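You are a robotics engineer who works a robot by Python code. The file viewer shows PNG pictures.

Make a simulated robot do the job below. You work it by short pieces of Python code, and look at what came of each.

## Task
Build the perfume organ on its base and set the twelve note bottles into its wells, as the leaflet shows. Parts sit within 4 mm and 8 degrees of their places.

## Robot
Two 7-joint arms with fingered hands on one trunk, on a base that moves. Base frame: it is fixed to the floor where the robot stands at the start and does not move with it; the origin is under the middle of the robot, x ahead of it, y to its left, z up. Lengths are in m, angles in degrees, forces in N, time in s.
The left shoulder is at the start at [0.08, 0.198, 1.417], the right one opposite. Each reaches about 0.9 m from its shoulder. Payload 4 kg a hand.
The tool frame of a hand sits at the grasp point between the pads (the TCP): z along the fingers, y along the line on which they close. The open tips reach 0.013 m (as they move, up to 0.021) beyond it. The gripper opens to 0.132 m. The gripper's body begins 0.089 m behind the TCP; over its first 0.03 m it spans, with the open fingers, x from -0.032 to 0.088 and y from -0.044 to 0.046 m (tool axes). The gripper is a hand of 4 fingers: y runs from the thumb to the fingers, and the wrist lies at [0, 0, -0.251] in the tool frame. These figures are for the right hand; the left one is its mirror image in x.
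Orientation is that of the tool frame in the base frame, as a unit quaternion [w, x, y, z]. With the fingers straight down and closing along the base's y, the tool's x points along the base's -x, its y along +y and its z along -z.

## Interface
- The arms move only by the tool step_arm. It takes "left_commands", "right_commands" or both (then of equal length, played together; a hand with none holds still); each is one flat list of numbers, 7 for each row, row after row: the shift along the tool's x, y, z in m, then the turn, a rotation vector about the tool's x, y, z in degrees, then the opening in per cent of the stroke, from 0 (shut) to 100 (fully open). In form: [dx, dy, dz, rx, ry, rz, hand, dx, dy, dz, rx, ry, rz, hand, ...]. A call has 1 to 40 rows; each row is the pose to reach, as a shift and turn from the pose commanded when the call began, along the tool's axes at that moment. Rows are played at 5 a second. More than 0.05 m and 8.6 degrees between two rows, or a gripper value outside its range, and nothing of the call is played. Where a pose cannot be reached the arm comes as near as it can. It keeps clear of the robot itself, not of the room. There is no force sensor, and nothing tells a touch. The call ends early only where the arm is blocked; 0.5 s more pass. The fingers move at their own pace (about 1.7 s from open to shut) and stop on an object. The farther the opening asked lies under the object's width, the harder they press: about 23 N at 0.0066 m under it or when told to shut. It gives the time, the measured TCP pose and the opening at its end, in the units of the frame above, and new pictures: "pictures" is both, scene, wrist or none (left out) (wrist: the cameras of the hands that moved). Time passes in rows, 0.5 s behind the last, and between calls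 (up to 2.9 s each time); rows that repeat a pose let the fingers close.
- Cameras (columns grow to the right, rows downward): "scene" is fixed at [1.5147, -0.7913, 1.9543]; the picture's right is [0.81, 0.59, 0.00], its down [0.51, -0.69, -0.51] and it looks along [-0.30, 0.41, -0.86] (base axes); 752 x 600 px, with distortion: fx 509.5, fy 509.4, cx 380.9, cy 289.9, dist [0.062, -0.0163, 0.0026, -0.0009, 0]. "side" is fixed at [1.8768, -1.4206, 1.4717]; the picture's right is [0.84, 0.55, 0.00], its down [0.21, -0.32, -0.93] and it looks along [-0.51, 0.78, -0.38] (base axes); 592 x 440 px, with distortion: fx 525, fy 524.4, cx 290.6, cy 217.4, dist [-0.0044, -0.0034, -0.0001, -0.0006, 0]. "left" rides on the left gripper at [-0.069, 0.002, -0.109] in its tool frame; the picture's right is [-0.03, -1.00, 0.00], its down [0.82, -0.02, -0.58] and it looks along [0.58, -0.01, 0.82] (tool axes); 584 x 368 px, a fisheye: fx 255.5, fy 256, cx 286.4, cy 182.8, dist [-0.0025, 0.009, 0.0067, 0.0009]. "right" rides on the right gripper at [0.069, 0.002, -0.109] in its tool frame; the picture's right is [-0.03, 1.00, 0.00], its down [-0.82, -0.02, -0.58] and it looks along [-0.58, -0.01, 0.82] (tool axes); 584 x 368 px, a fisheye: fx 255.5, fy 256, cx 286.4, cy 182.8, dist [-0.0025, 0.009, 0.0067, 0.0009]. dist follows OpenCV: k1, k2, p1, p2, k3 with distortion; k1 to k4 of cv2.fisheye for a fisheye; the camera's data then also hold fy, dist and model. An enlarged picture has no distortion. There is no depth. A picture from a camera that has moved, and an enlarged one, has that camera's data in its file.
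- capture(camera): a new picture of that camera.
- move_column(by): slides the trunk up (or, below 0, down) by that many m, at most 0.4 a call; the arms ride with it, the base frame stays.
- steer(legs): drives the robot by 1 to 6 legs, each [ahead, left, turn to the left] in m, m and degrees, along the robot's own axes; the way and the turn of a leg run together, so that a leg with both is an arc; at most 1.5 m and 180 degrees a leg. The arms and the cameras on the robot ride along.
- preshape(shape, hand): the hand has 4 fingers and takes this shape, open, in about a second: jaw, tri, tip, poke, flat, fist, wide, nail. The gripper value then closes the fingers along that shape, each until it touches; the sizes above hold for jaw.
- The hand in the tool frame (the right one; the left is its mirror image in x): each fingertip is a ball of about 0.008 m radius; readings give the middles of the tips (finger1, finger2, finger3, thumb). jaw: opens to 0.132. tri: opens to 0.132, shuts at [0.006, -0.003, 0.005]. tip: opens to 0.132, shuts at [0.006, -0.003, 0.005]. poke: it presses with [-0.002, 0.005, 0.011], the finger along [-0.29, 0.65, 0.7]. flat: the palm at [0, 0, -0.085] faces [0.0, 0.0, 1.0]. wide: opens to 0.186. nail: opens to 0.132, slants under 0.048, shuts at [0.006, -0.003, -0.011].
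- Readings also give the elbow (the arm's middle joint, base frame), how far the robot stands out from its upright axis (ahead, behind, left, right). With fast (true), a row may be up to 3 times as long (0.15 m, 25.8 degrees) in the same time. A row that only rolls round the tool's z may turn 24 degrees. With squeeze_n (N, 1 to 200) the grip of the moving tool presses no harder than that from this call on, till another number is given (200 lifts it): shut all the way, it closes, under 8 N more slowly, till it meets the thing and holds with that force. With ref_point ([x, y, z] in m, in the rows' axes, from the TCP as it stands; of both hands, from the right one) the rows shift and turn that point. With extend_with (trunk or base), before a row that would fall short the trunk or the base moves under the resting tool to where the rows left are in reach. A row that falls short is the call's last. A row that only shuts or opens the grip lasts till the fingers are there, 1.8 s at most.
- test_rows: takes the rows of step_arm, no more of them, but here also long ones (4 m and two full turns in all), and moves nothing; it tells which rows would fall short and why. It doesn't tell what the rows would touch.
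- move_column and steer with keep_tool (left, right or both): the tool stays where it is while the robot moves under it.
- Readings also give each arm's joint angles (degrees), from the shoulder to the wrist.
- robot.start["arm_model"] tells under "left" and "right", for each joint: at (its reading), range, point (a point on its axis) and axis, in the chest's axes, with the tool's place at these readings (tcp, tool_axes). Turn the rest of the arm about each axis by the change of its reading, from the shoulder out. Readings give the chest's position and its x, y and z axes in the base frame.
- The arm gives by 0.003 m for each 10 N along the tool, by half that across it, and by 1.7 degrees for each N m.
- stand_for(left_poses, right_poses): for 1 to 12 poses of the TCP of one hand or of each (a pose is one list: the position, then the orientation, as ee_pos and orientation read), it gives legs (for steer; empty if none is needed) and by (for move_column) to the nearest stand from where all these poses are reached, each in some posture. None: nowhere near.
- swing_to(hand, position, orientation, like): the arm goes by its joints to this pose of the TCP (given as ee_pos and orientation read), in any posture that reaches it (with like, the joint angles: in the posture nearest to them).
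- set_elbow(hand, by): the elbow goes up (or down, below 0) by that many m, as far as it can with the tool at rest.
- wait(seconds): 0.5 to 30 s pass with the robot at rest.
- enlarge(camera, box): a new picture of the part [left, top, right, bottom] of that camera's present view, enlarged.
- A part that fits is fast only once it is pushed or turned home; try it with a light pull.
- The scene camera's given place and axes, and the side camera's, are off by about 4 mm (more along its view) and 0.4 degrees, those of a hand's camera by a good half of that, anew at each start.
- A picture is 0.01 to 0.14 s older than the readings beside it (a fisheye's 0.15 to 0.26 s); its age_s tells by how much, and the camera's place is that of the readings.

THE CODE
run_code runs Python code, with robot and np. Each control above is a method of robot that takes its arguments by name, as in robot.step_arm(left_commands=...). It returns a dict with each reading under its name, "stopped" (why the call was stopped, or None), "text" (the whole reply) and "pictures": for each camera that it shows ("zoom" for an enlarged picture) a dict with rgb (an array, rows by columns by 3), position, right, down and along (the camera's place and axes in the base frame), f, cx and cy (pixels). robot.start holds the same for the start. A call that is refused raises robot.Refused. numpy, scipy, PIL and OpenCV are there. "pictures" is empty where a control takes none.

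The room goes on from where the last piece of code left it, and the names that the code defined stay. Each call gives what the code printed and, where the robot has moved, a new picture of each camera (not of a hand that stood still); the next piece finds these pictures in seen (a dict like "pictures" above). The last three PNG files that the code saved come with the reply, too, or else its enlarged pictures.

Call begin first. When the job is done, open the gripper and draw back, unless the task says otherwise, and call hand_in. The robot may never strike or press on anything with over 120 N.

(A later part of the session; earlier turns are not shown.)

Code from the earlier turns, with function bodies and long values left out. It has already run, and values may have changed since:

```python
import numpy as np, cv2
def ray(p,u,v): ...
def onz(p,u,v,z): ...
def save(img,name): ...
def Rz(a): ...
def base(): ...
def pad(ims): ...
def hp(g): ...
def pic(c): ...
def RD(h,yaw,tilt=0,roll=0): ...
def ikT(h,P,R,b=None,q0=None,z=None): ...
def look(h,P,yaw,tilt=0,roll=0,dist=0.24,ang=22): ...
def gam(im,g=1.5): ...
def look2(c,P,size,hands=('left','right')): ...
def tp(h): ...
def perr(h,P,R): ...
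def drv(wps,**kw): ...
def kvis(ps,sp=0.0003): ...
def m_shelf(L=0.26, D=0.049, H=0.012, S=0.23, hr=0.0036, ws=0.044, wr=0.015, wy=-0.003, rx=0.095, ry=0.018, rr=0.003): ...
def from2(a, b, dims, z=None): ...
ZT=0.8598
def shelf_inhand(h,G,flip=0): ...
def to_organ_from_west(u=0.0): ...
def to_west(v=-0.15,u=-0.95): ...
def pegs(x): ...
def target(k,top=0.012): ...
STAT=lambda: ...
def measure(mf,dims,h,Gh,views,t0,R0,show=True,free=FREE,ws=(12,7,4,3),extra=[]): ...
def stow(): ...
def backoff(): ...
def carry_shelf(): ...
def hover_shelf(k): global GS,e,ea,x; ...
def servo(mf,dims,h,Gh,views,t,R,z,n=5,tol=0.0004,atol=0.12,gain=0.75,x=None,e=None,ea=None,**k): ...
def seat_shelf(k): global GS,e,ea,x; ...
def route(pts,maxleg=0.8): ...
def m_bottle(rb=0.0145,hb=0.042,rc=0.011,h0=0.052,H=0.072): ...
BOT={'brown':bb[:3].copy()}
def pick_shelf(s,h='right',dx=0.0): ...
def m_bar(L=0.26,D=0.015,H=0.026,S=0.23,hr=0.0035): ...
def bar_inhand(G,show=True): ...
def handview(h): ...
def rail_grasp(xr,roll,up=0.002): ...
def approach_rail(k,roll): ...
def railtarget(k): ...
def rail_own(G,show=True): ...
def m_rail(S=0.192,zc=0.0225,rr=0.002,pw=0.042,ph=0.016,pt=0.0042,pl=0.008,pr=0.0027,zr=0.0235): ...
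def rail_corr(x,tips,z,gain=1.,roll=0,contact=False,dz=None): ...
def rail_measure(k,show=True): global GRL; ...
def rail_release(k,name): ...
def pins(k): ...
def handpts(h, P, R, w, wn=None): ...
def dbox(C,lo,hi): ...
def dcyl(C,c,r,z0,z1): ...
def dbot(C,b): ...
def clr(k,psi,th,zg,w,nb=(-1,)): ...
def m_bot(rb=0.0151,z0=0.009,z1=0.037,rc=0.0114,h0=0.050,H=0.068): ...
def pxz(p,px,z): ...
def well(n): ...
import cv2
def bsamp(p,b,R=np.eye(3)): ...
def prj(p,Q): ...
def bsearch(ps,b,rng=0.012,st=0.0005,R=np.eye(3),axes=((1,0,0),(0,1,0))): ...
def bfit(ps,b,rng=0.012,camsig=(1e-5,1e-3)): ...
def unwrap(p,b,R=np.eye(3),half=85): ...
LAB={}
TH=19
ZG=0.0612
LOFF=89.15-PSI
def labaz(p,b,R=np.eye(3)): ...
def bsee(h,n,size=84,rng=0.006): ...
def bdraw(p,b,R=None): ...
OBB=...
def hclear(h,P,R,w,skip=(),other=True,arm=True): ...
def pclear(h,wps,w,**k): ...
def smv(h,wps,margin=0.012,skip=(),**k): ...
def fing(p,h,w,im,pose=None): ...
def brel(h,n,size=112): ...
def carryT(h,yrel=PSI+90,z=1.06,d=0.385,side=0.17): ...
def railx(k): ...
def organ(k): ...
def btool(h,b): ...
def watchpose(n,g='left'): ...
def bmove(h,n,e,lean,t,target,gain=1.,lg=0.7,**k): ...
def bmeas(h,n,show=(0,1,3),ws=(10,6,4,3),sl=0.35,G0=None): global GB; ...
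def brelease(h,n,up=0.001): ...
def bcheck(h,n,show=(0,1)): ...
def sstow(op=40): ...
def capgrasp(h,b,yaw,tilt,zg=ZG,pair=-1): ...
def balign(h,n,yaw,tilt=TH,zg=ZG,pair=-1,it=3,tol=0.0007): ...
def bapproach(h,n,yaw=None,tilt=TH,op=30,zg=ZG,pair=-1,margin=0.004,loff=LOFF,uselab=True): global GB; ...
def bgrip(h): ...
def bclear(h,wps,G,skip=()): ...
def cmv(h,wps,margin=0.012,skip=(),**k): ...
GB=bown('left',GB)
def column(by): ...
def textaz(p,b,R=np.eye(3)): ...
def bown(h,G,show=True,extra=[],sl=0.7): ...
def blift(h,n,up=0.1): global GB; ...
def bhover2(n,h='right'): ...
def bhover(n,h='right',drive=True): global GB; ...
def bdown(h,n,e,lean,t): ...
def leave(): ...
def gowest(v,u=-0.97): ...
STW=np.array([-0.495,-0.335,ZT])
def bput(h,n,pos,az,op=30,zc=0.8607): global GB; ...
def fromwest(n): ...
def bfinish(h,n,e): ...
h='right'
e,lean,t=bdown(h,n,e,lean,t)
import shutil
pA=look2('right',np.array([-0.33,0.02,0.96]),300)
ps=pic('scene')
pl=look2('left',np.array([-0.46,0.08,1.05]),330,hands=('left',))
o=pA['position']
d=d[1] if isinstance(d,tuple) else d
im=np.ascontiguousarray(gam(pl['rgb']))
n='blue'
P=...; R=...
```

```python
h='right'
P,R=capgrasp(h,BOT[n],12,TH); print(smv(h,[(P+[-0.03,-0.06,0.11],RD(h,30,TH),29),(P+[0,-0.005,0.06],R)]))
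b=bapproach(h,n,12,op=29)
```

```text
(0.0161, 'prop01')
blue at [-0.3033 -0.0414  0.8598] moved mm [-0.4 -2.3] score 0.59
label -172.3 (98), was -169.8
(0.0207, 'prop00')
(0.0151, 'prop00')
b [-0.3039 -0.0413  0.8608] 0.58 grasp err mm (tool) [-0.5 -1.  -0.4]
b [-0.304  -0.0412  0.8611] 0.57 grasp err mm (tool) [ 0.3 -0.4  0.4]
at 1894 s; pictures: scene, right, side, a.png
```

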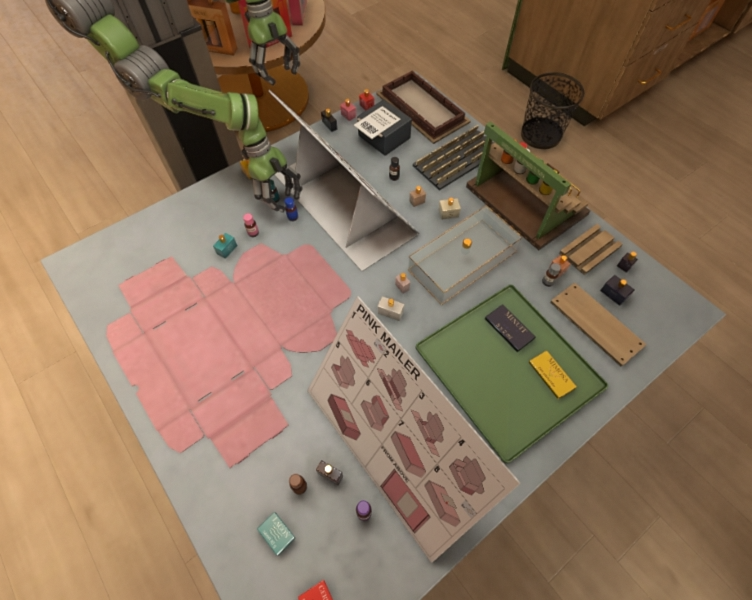

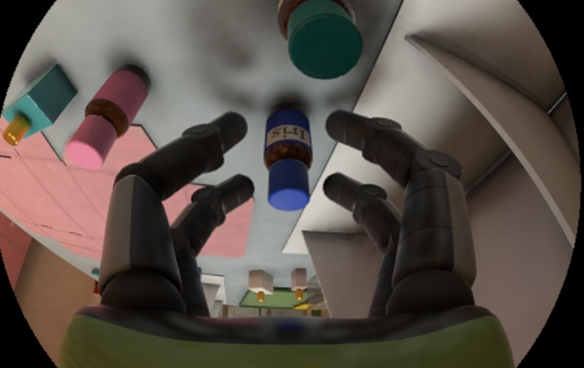

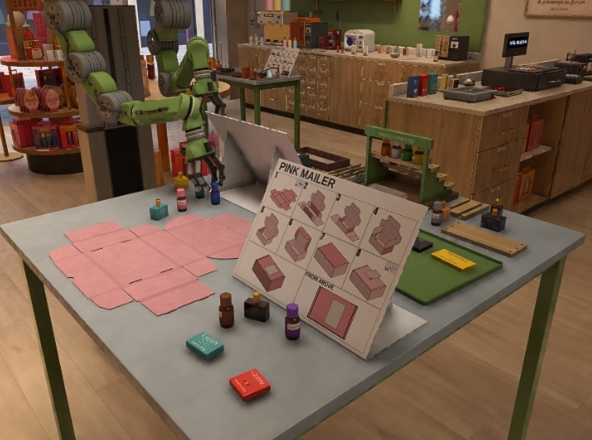

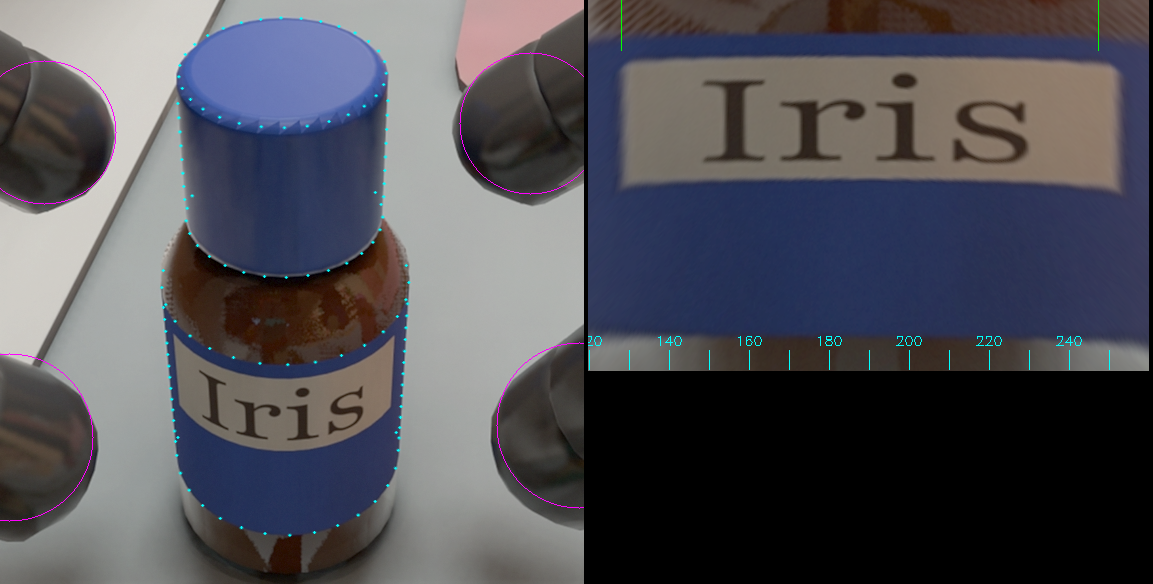

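```python
blift(h,n,0.04); P,R=tp(h)
print(cmv(h,[(P+[0,-0.015,0.06],R),([-0.42,-0.2,1.03],R)],step=0.02,skip=('table','leaf0')))
p=bput(h,n,STW+[0,0.02,0],-150)
P,R=tp(h); Pg,Rg=capgrasp(h,BOT[n],LAB[n]-LOFF,TH); smv(h,[(Pg+[0,0,0.06],Rg)],skip=(n,))
b=bapproach(h,n)
```

```text
0.0168 [ 0.0171  0.0175 -0.0182 -0.016 ]
cap in tool mm [-18.1   0.1   4.5] lean [ 0.4 -0.2] bottom [-0.3051 -0.0414  0.876 ]
((0.0381, 'pink'), (0.0318, 'prop01'))
cap in tool mm [-18.2   0.2   4.9] lean [0.1 0.2] bottom [-0.4009 -0.1976  0.9689]
((0.0579, 'perf6'), (0.1173, 'perf6'))
cap in tool mm [-18.1   0.3   4.9] lean [0.2 0.4] bottom [-0.495  -0.3154  0.8847]
cap in tool mm [-18.2  -0.2   4.6] lean [-0.1  0.1] bottom [-0.4945 -0.3144  0.8649]
cap in tool mm [-17.5  -1.1   4. ] lean [-0.1 -0.1] bottom [-0.4953 -0.313   0.8606]
slip mm 0.6
blue at [-0.4938 -0.3135  0.8598] moved mm [0.9 2. ] score 0.59
blue at [-0.4937 -0.3132  0.8598] moved mm [0.1 0.3] score 0.56
label -157.3 (143), was -150
(0.0615, 'table')
(0.0415, 'table')
b [-0.4948 -0.3139  0.8601] 0.59 grasp err mm (tool) [ 0.3  0.8 -0.5]
b [-0.4946 -0.3144  0.8602] 0.58 grasp err mm (tool) [ 0.3  0.8 -0.5]
b [-0.4944 -0.3142  0.8606] 0.59 grasp err mm (tool) [ 0.4 -0.2  0.1]
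at 1929 s; pictures: scene, right, side, a.png
```

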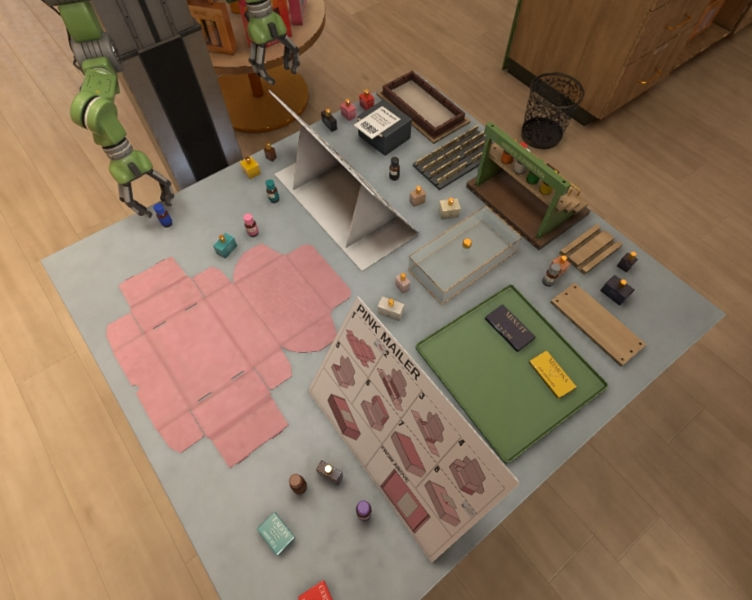

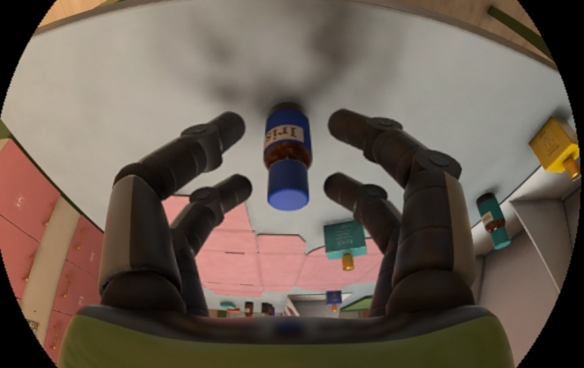

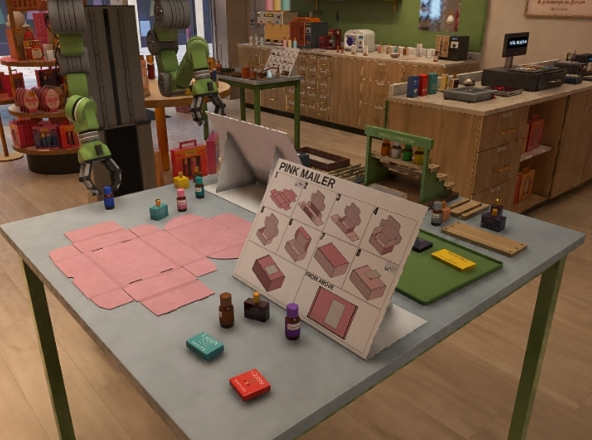

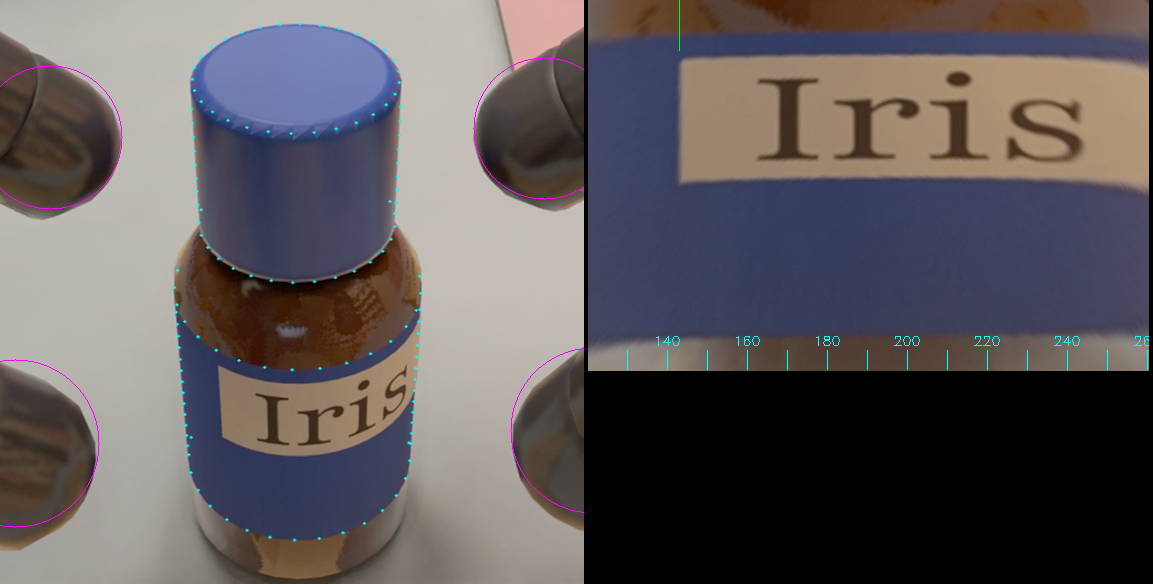

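```python
blift(h,n,0.12); print(cmv(h,[carryT(h,z=1.08)],step=0.03))
fromwest(n); e,lean,t=bhover(n); e,lean,t=bdown(h,n,e,lean,t)
```

```text
0.0178 [ 0.0175  0.0183 -0.018  -0.0169]
cap in tool mm [-18.3   0.1   4.9] lean [0.4 0.1] bottom [-0.4952 -0.3141  0.8752]
((0.1143, 'table'), (0.1638, 'table'))
base [-0.9876  1.0806  0.75  ]
base [  0.1812   1.0933 -90.25  ]
base [  0.181    1.0524 -90.45  ]
cap in tool mm [-18.4   0.2   5.5] lean [-0.5 -0.5] bottom [-0.0012  0.6524  1.0203]
((0.0068, 'plate1'), (0.0448, 'hand'))
blue bottom-well mm [-1.3 27.5 44.5] lean [-0.7  0.2] cap in tool [-18.4   0.3   5.3]
blue bottom-well mm [ 1.2  3.5 37.7] lean [ 0.6 -0.6] cap in tool [-18.3  -0.1   5.7]
blue bottom-well mm [ 0.4 -0.4 38.2] lean [-0.  -0.1] cap in tool [-18.5   0.1   5.5]
blue bottom-well mm [-0.9  0.2 13.3] lean [ 0.4 -0.1] cap in tool [-18.3   0.1   5.5]
blue bottom-well mm [0.  0.8 3.4] lean [-0.3  0.4] cap in tool [-18.4  -0.    5.2]
blue bottom-well mm [ 0.4 -0.3  1.4] lean [-0.6  0.6] cap in tool [-18.3   0.2   5.1]
blue bottom-well mm [-0.1  0.7 -2.9] lean [-0.5  0.4] cap in tool [-17.8  -0.6   4.8]
slip in pinch mm 0.4 hand clearance (0.0065, 'red')
at 2056 s; pictures: scene, right, left, side, a.png
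```

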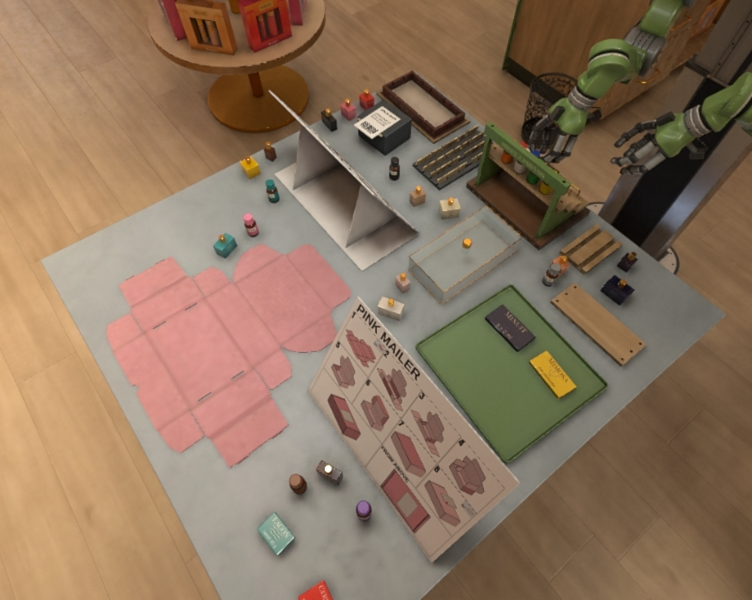

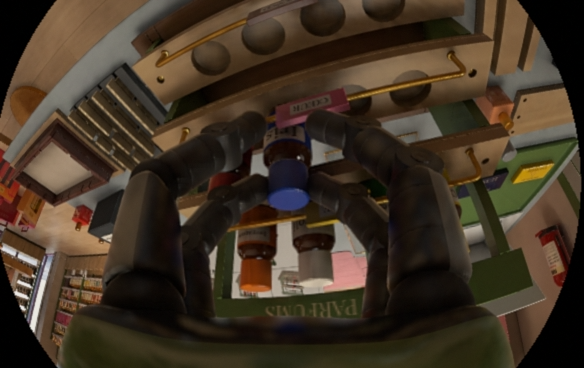

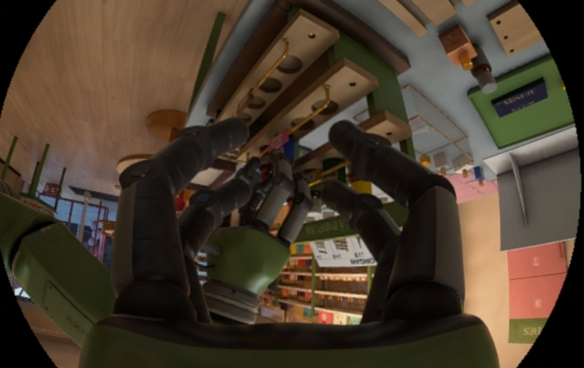

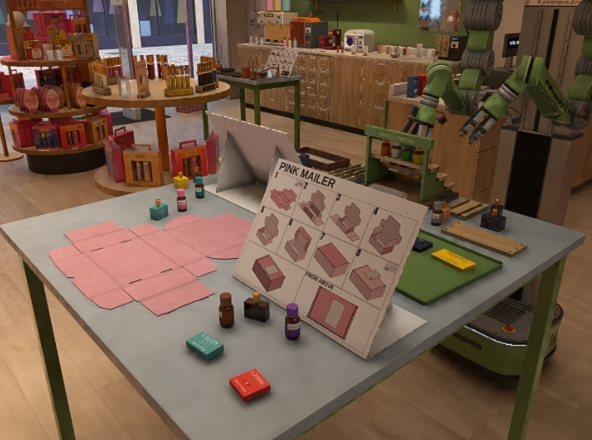

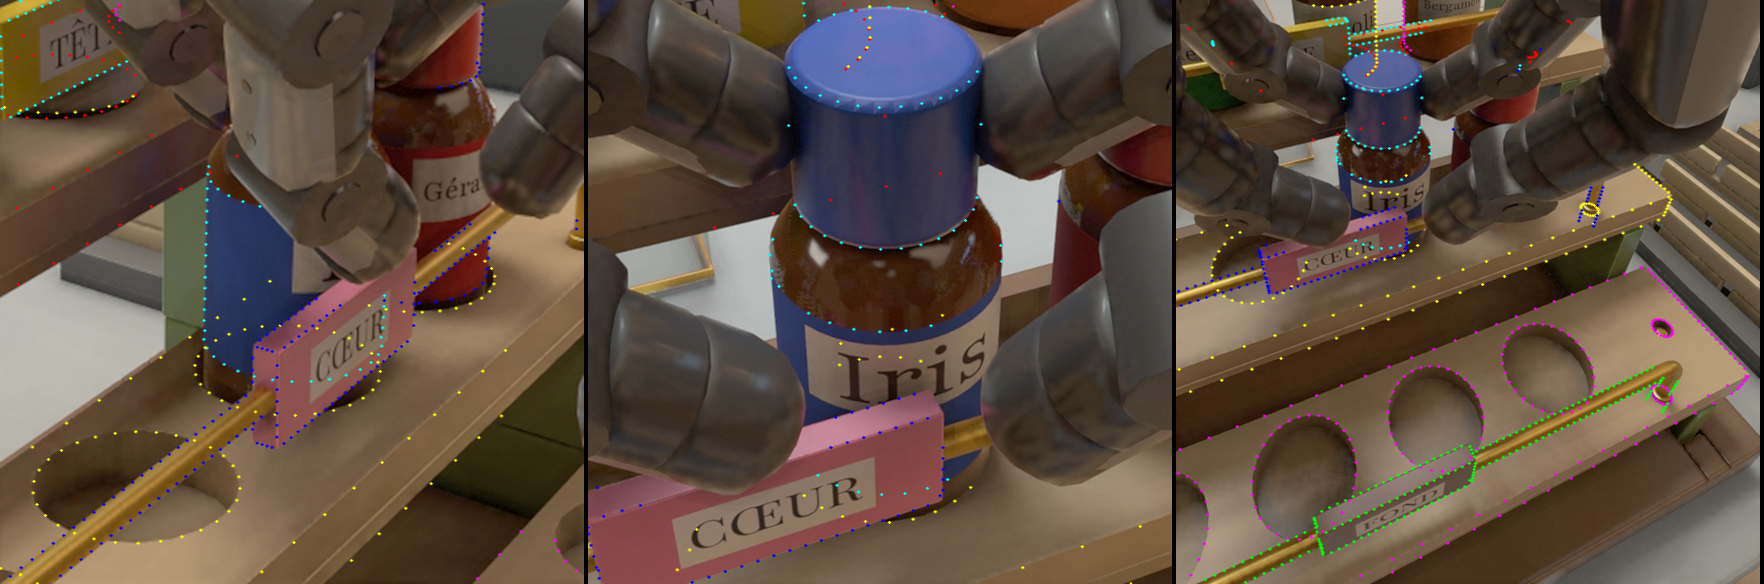

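```python
bfinish(h,n,e)
leave(); gowest(-0.04,-0.93); n='pink'
for pr_ in (-1,1):
    print(pr_,[(yw,)+hclear('right',*capgrasp('right',BOT[n],yw,TH,ZG,pr_),0.038,skip=(n,'table'),other=False) for yw in range(-40,131,20)])
```

```text
opening 0.0285
blue bottom-well mm [-0.   0.6 -7.5] lean [0.1 0.3] label -34.2 (151)
base [ -0.975    1.0767 -89.65  ]
base [-0.9783 -0.0332  0.65  ]
base [-0.9324 -0.0386  0.55  ]
-1 [(-40, 0.0252, 'perf6'), (-20, 0.0211, 'perf6'), (0, 0.0177, 'perf6'), (20, 0.0058, 'perf6'), (40, 0.0006, 'perf6'), (60, 0.0035, 'perf6'), (80, 0.0145, 'perf6'), (100, 0.0048, 'perf6'), (120, 0.0005, 'perf6')]
1 [(-40, 0.0236, 'perf6'), (-20, 0.0211, 'perf6'), (0, 0.0208, 'perf6'), (20, 0.0241, 'perf6'), (40, 0.0308, 'perf6'), (60, 0.0392, 'perf6'), (80, 0.0479, 'perf6'), (100, 0.0406, 'perf6'), (120, 0.032, 'perf6')]
at 2097 s; pictures: scene, right, left, side, a.png
```

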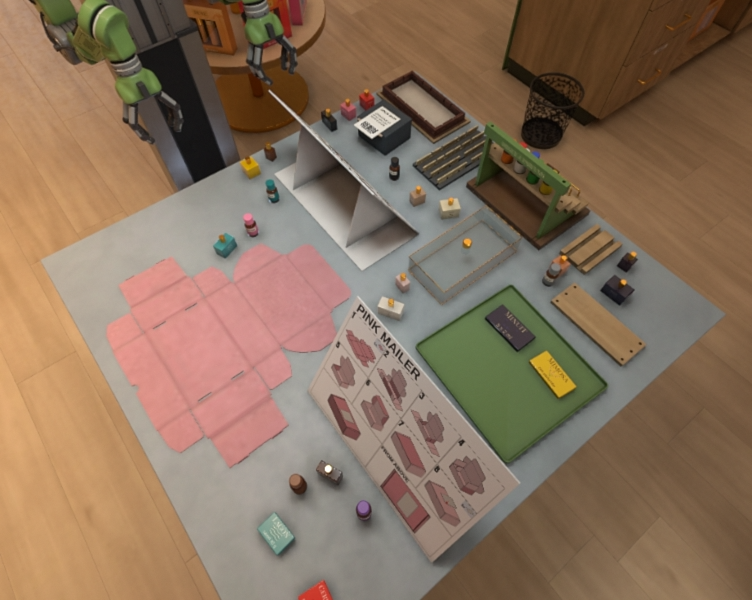

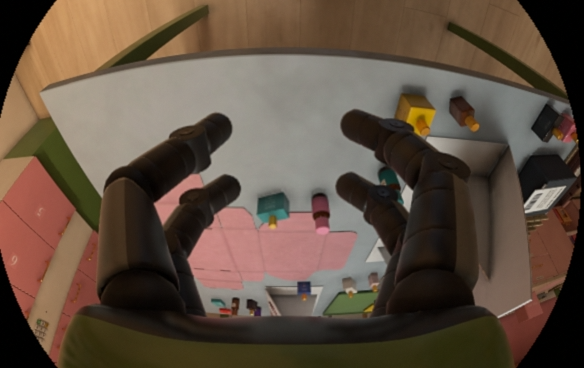

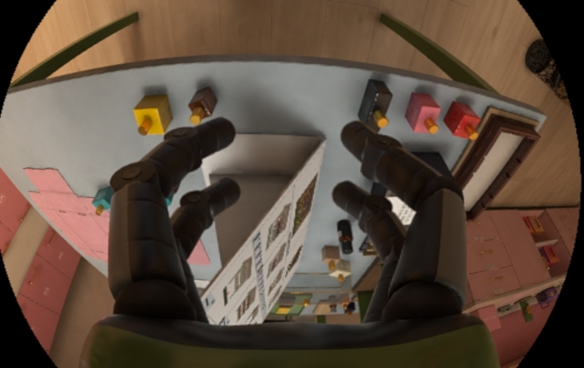

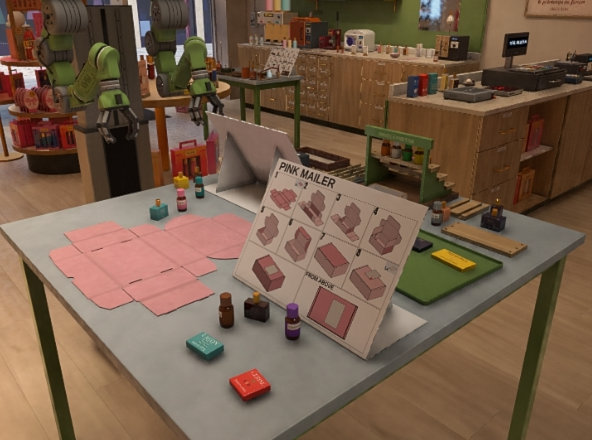

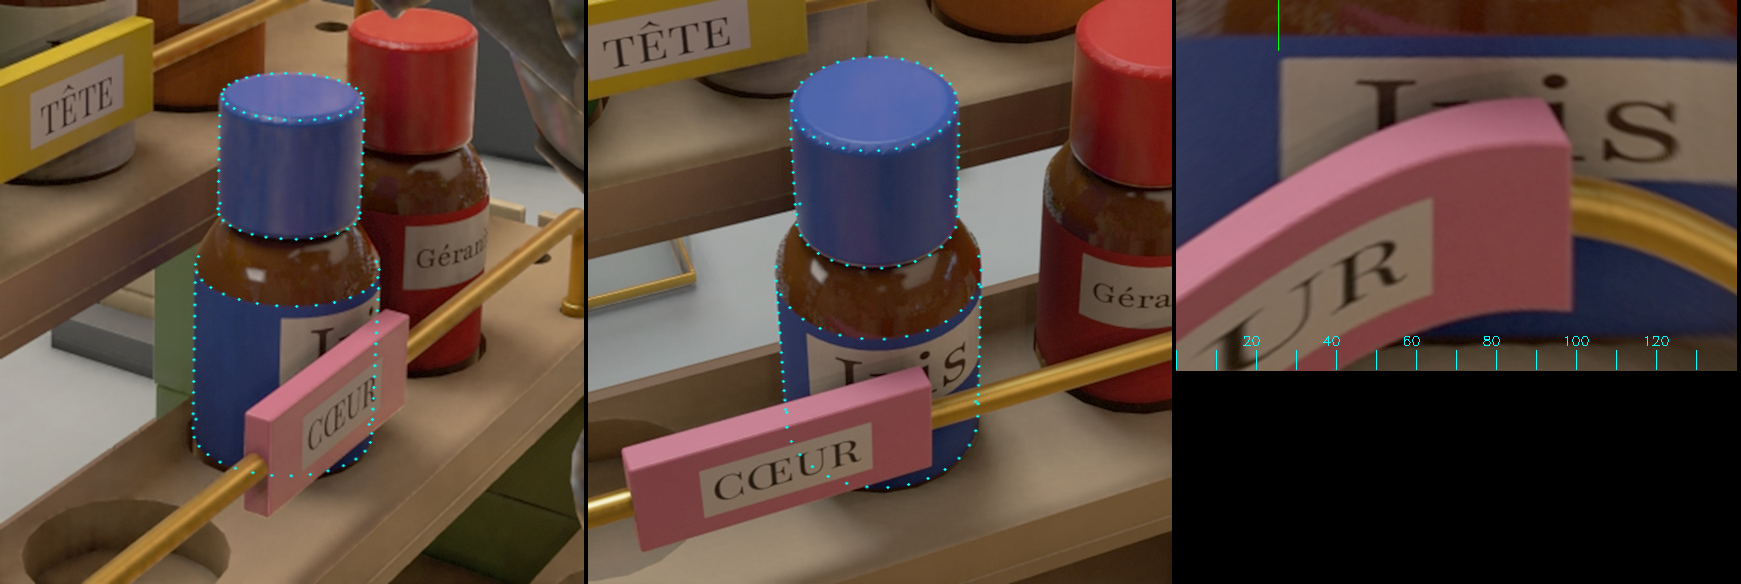

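```python
P,R=capgrasp(h,BOT[n],-10,TH); print(smv(h,[(P+[-0.02,0,0.1],R,30)]))
b=bapproach(h,n,-10,uselab=False)
```

```text
(0.0878, 'pink')
pink at [-0.3246 -0.1525  0.8598] moved mm [-0.8 -0.6] score 0.54
label 94.2 (6), was -35
(0.0342, 'perf6')
(0.0194, 'perf6')
b [-0.3231 -0.1532  0.8601] 0.54 grasp err mm (tool) [ 2.1  0.2 -0.8]
b [-0.324  -0.1527  0.8609] 0.53 grasp err mm (tool) [-0.2 -0.4  0.8]
at 2107 s; pictures: scene, right, side, a.png
```

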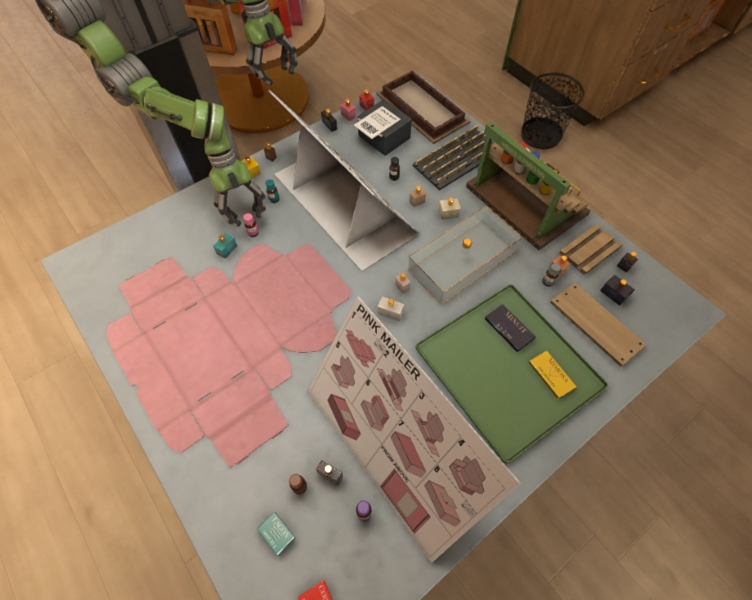

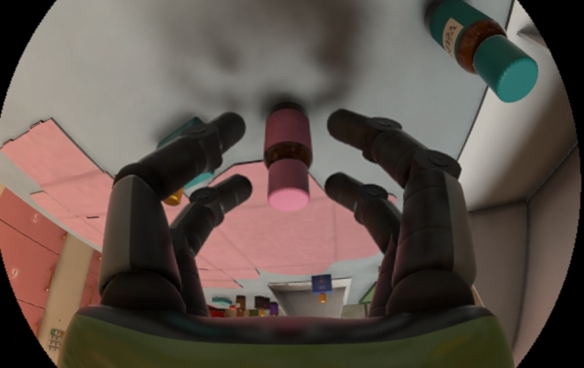

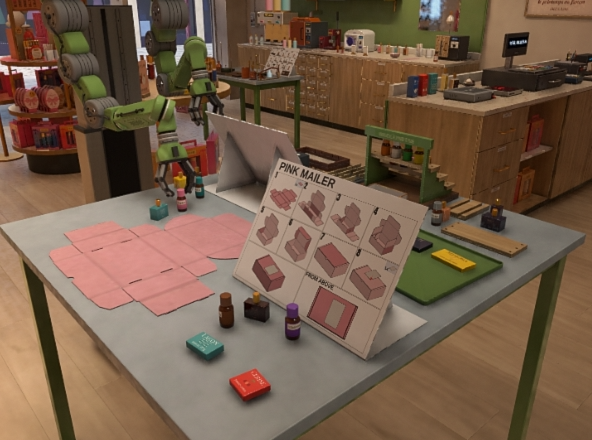

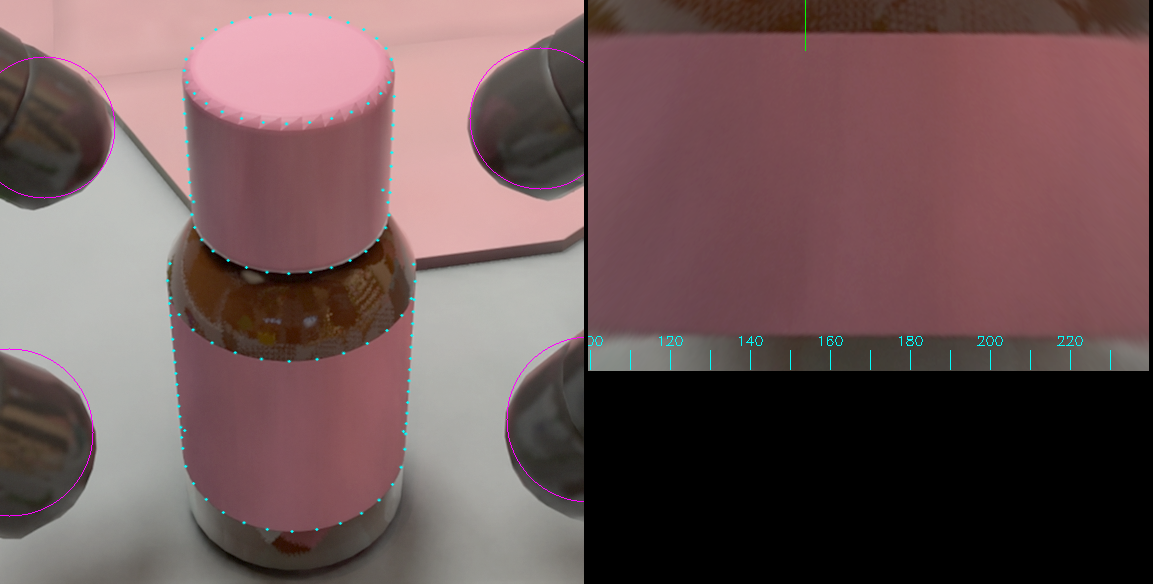

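```python
blift(h,n,0.11)
p=bput(h,n,STW,-75)
P,R=tp(h); Pg,Rg=capgrasp(h,BOT[n],LAB[n]-LOFF,TH)
smv(h,[(P+[0,0,0.02],R),(Pg+[-0.01,0,0.09],RD(h,15,TH)),(Pg+[0,0,0.07],Rg)],skip=(n,))
b=bapproach(h,n,loff=LOFF+1.5)
```

```text
0.0172 [ 0.0155  0.0175 -0.0179 -0.0169]
cap in tool mm [-17.5  -0.    4.4] lean [-0.1 -0.2] bottom [-0.3239 -0.1526  0.8756]
cap in tool mm [-17.5   0.2   4.3] lean [-0.3 -0.2] bottom [-0.3229 -0.154   0.9713]
((0.0454, 'perf6'), (0.1061, 'perf6'))
cap in tool mm [-17.5   0.3   4.3] lean [0.4 0.4] bottom [-0.496  -0.3354  0.8853]
cap in tool mm [-17.6  -0.3   4.7] lean [-0.2 -0.1] bottom [-0.4946 -0.3347  0.863 ]
cap in tool mm [-17.8   0.2   4.1] lean [-0.6 -0.3] bottom [-0.4939 -0.3338  0.8614]
slip mm 0.6
pink at [-0.4936 -0.3346  0.8598] moved mm [ 0.5 -0.5] score 0.50
pink at [-0.4948 -0.3325  0.8598] moved mm [-1.1  2.2] score 0.52
label -69.4 (62), was -75
(0.0615, 'table')
(0.042, 'table')
b [-0.4959 -0.3348  0.8612] 0.53 grasp err mm (tool) [-0.8 -0.4  1.4]
b [-0.4953 -0.3346  0.8609] 0.56 grasp err mm (tool) [-0.1  0.3 -0.4]
at 2141 s; pictures: scene, right, side, a.png
```

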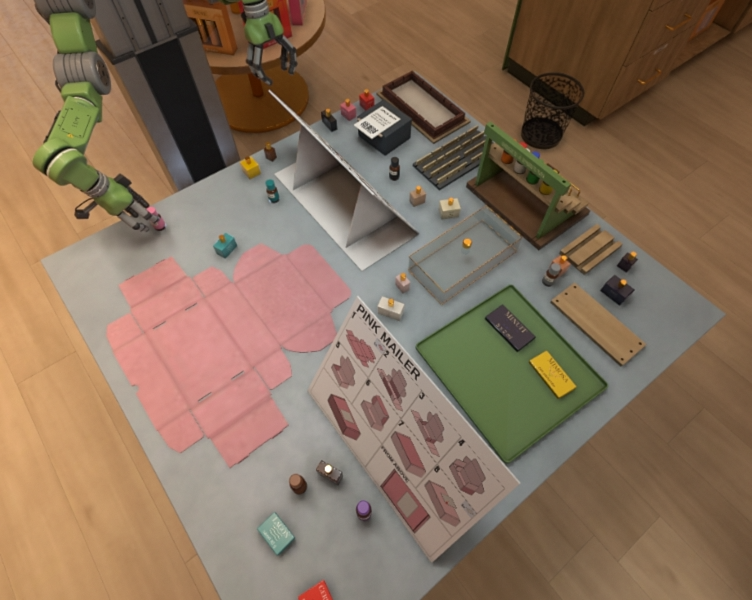

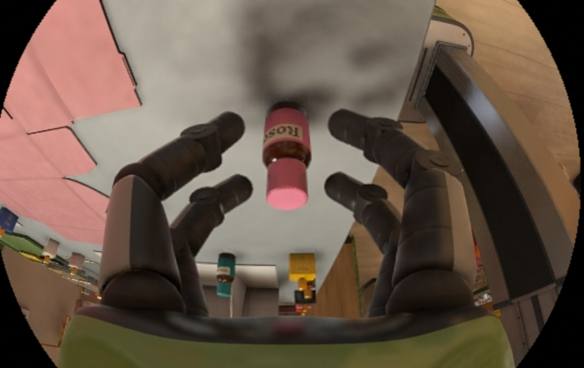

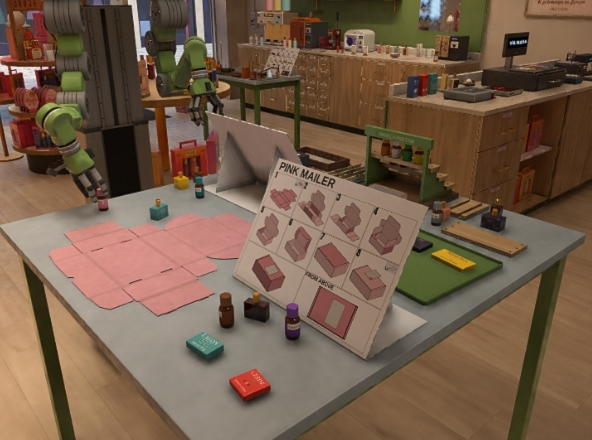

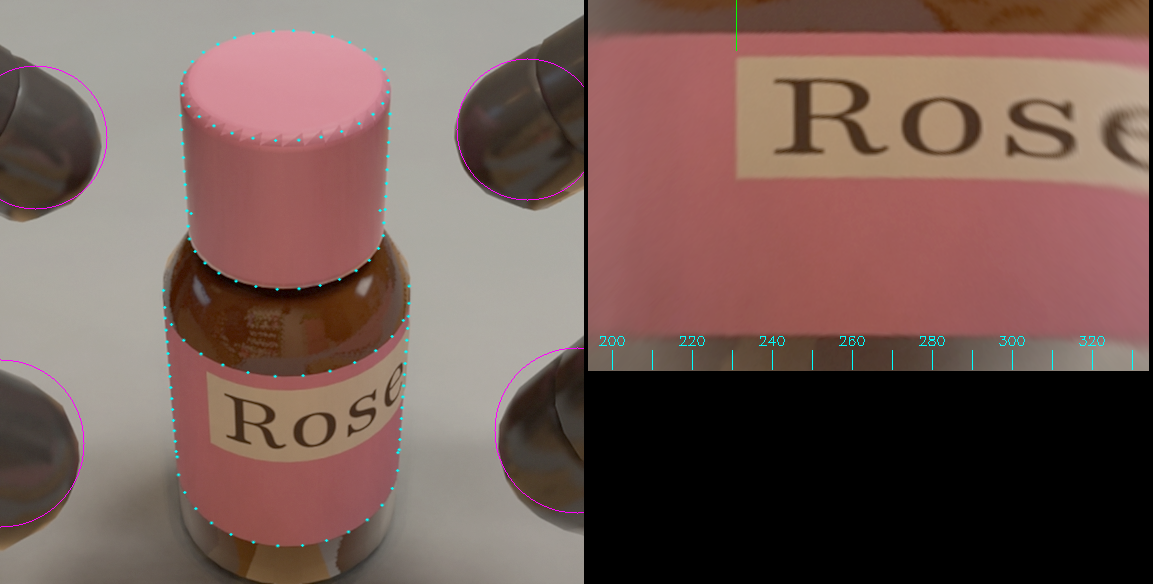

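```python
def lfix():
    global GB
    GB=(GB[0],GB[1]@Rz(-1.5))
lfix(); blift(h,n,0.12)
print(cmv(h,[(carryT(h,z=1.08)[0]+[0.03,-0.04,0],RD(h,30,TH)),carryT(h,z=1.08)],step=0.03))
fromwest(n); e,lean,t=bhover(n); e,lean,t=bdown(h,n,e,lean,t)
```

```text
0.0172 [ 0.0159  0.0176 -0.0175 -0.0164]
cap in tool mm [-17.9   0.1   5.9] lean [0.2 0.4] bottom [-0.4959 -0.3348  0.8752]
((0.115, 'table'), (0.1647, 'table'))
base [-0.9867  1.0802  0.35  ]
base [  0.2085   1.0975 -91.25  ]
base [  0.2233   1.0497 -90.15  ]
cap in tool mm [-17.8   0.1   5.7] lean [-0.2 -0.4] bottom [0.0453 0.6479 1.0204]
((0.0066, 'plate1'), (0.0453, 'hand'))
pink bottom-well mm [-1.8 28.4 43.9] lean [-0.3 -0.2] cap in tool [-17.9   0.    6. ]
pink bottom-well mm [ 2.5  1.6 38.4] lean [-0.1 -0.1] cap in tool [-17.9   0.1   6.2]
pink bottom-well mm [ 0.1  1.  37.5] lean [-0.  -0.1] cap in tool [-17.9   0.1   6.1]
pink bottom-well mm [-0.3  1.2 12.9] lean [ 0.5 -0.3] cap in tool [-17.7  -0.    5.6]
pink bottom-well mm [-1.5  0.8  2.9] lean [ 0.7 -0.3] cap in tool [-17.8   0.    6. ]
pink bottom-well mm [-0.4 -0.8  1.4] lean [0.4 0.1] cap in tool [-18.3   0.3   6.7]
pink bottom-well mm [-0.1  0.2  3.1] lean [0.2 0.1] cap in tool [-17.8   0.3   5.9]
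pink bottom-well mm [-0.6 -0.  -2.5] lean [ 0.2 -0.2] cap in tool [-18.8  -0.2   5.2]
slip in pinch mm 0.8 hand clearance (0.0063, 'blue')
at 2272 s; pictures: scene, right, left, side, a.png
```

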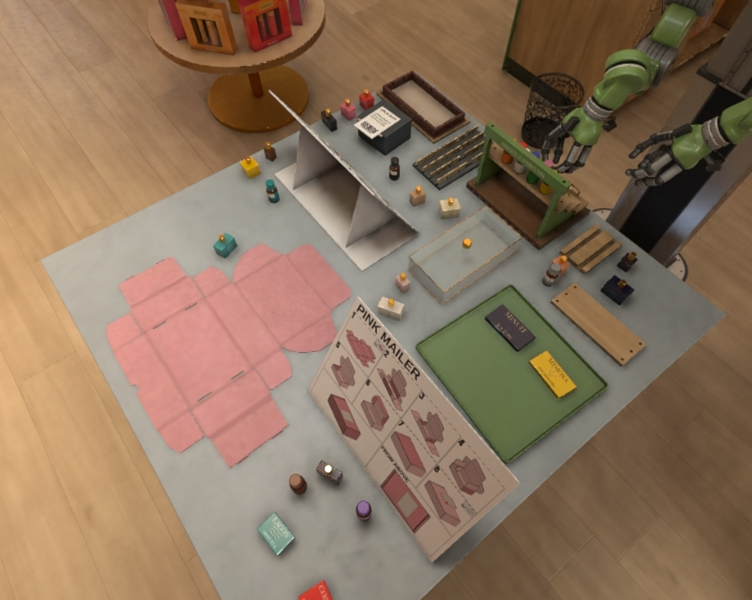

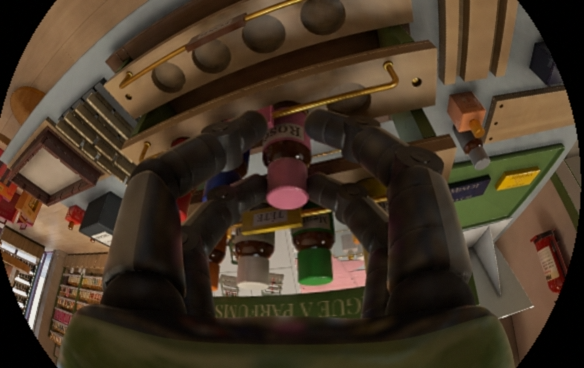

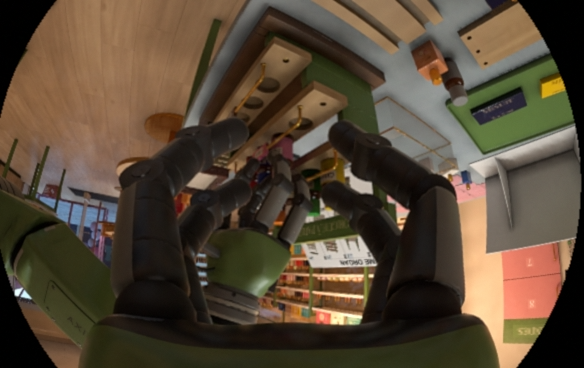

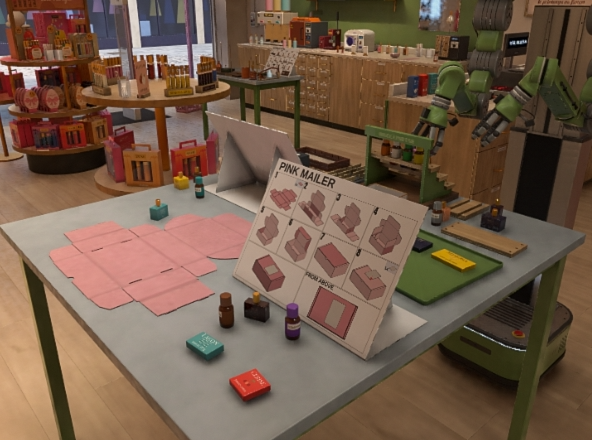

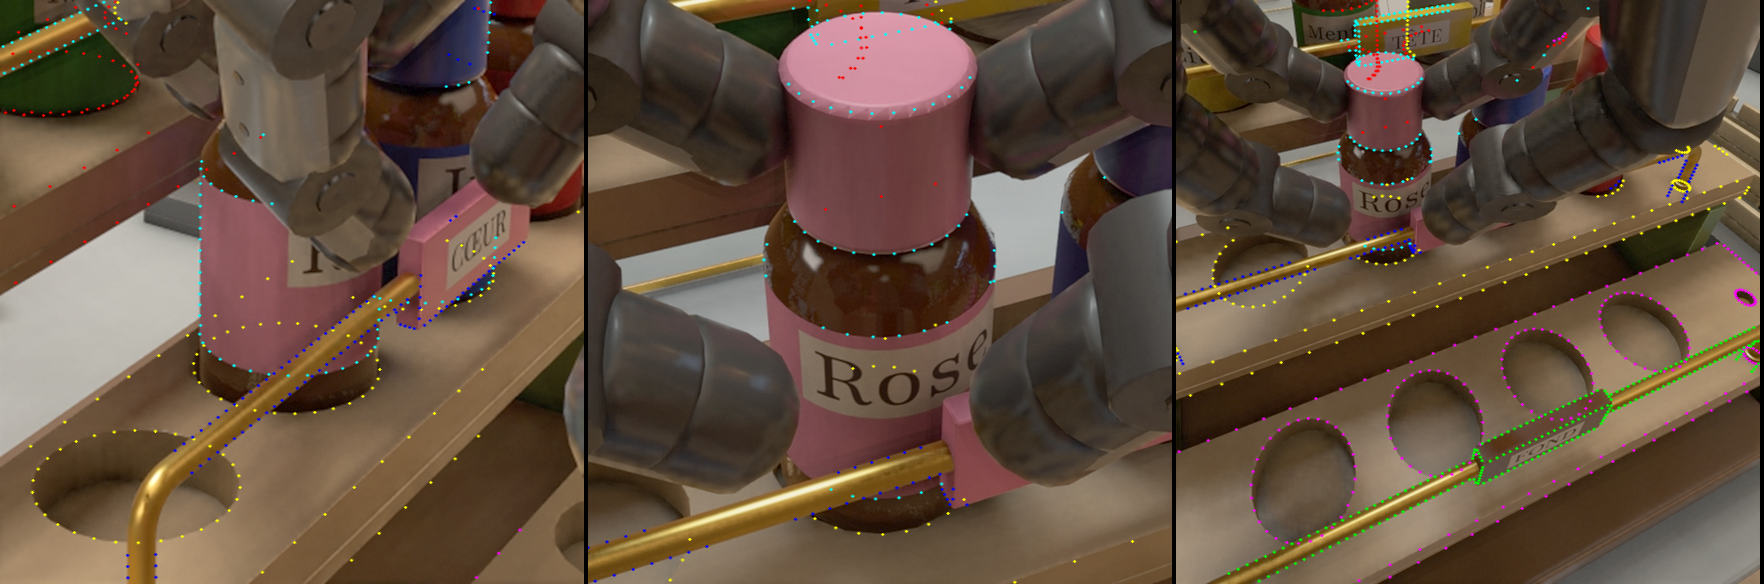

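```python
bfinish(h,n,e); shutil.copy('a.png','r.png')
leave()
def gosouth(u,v=-0.98):
    route([(base()[0]-0.05,1.08,-90),(-0.98,1.08,-90)]); route([(-0.98,-1.08,0)]); route([(u,-1.08,90),(u,v,90)])
gosouth(0.26)
P,R=look('right',np.array([0.36,-0.37,0.89]),115,tilt=22,dist=0.32,ang=10); print(P,smv('right',[(P,R,50)]))
ims=[]
for n_ in ('purple','brown'):
    p=bsee('right',n_,66,rng=0.012); a,sc,im=labaz(p,BOT[n_]); print('  label %.1f (%.0f)'%(a,sc)); ims.append(im)
pov=look2('right',np.array([0.36,-0.37,0.89]),200)
save(pad([gam(pov['rgb'])[::-1,::-1]]+ims),'a.png')
```

```text
opening 0.0284
pink bottom-well mm [-0.4  0.3 -7.4] lean [-0.   0.1] label 47.0 (68)
base [ -0.9729   1.0791 -90.25  ]
base [-0.9791 -1.0826 -0.25  ]
base [ 0.2601 -0.9793 89.95  ]
[ 0.39   -0.4305  1.0858] (0.1584, 'brown')
purple at [ 0.4013 -0.3427  0.8598] moved mm [ 0.6 -0.3] score 0.55
  label -20.4 (181)
brown at [ 0.2822 -0.4152  0.8598] moved mm [ 0.1 -0.9] score 0.56
  label -135.0 (191)
at 2335 s; pictures: scene, right, left, side, r.png, a.png
```

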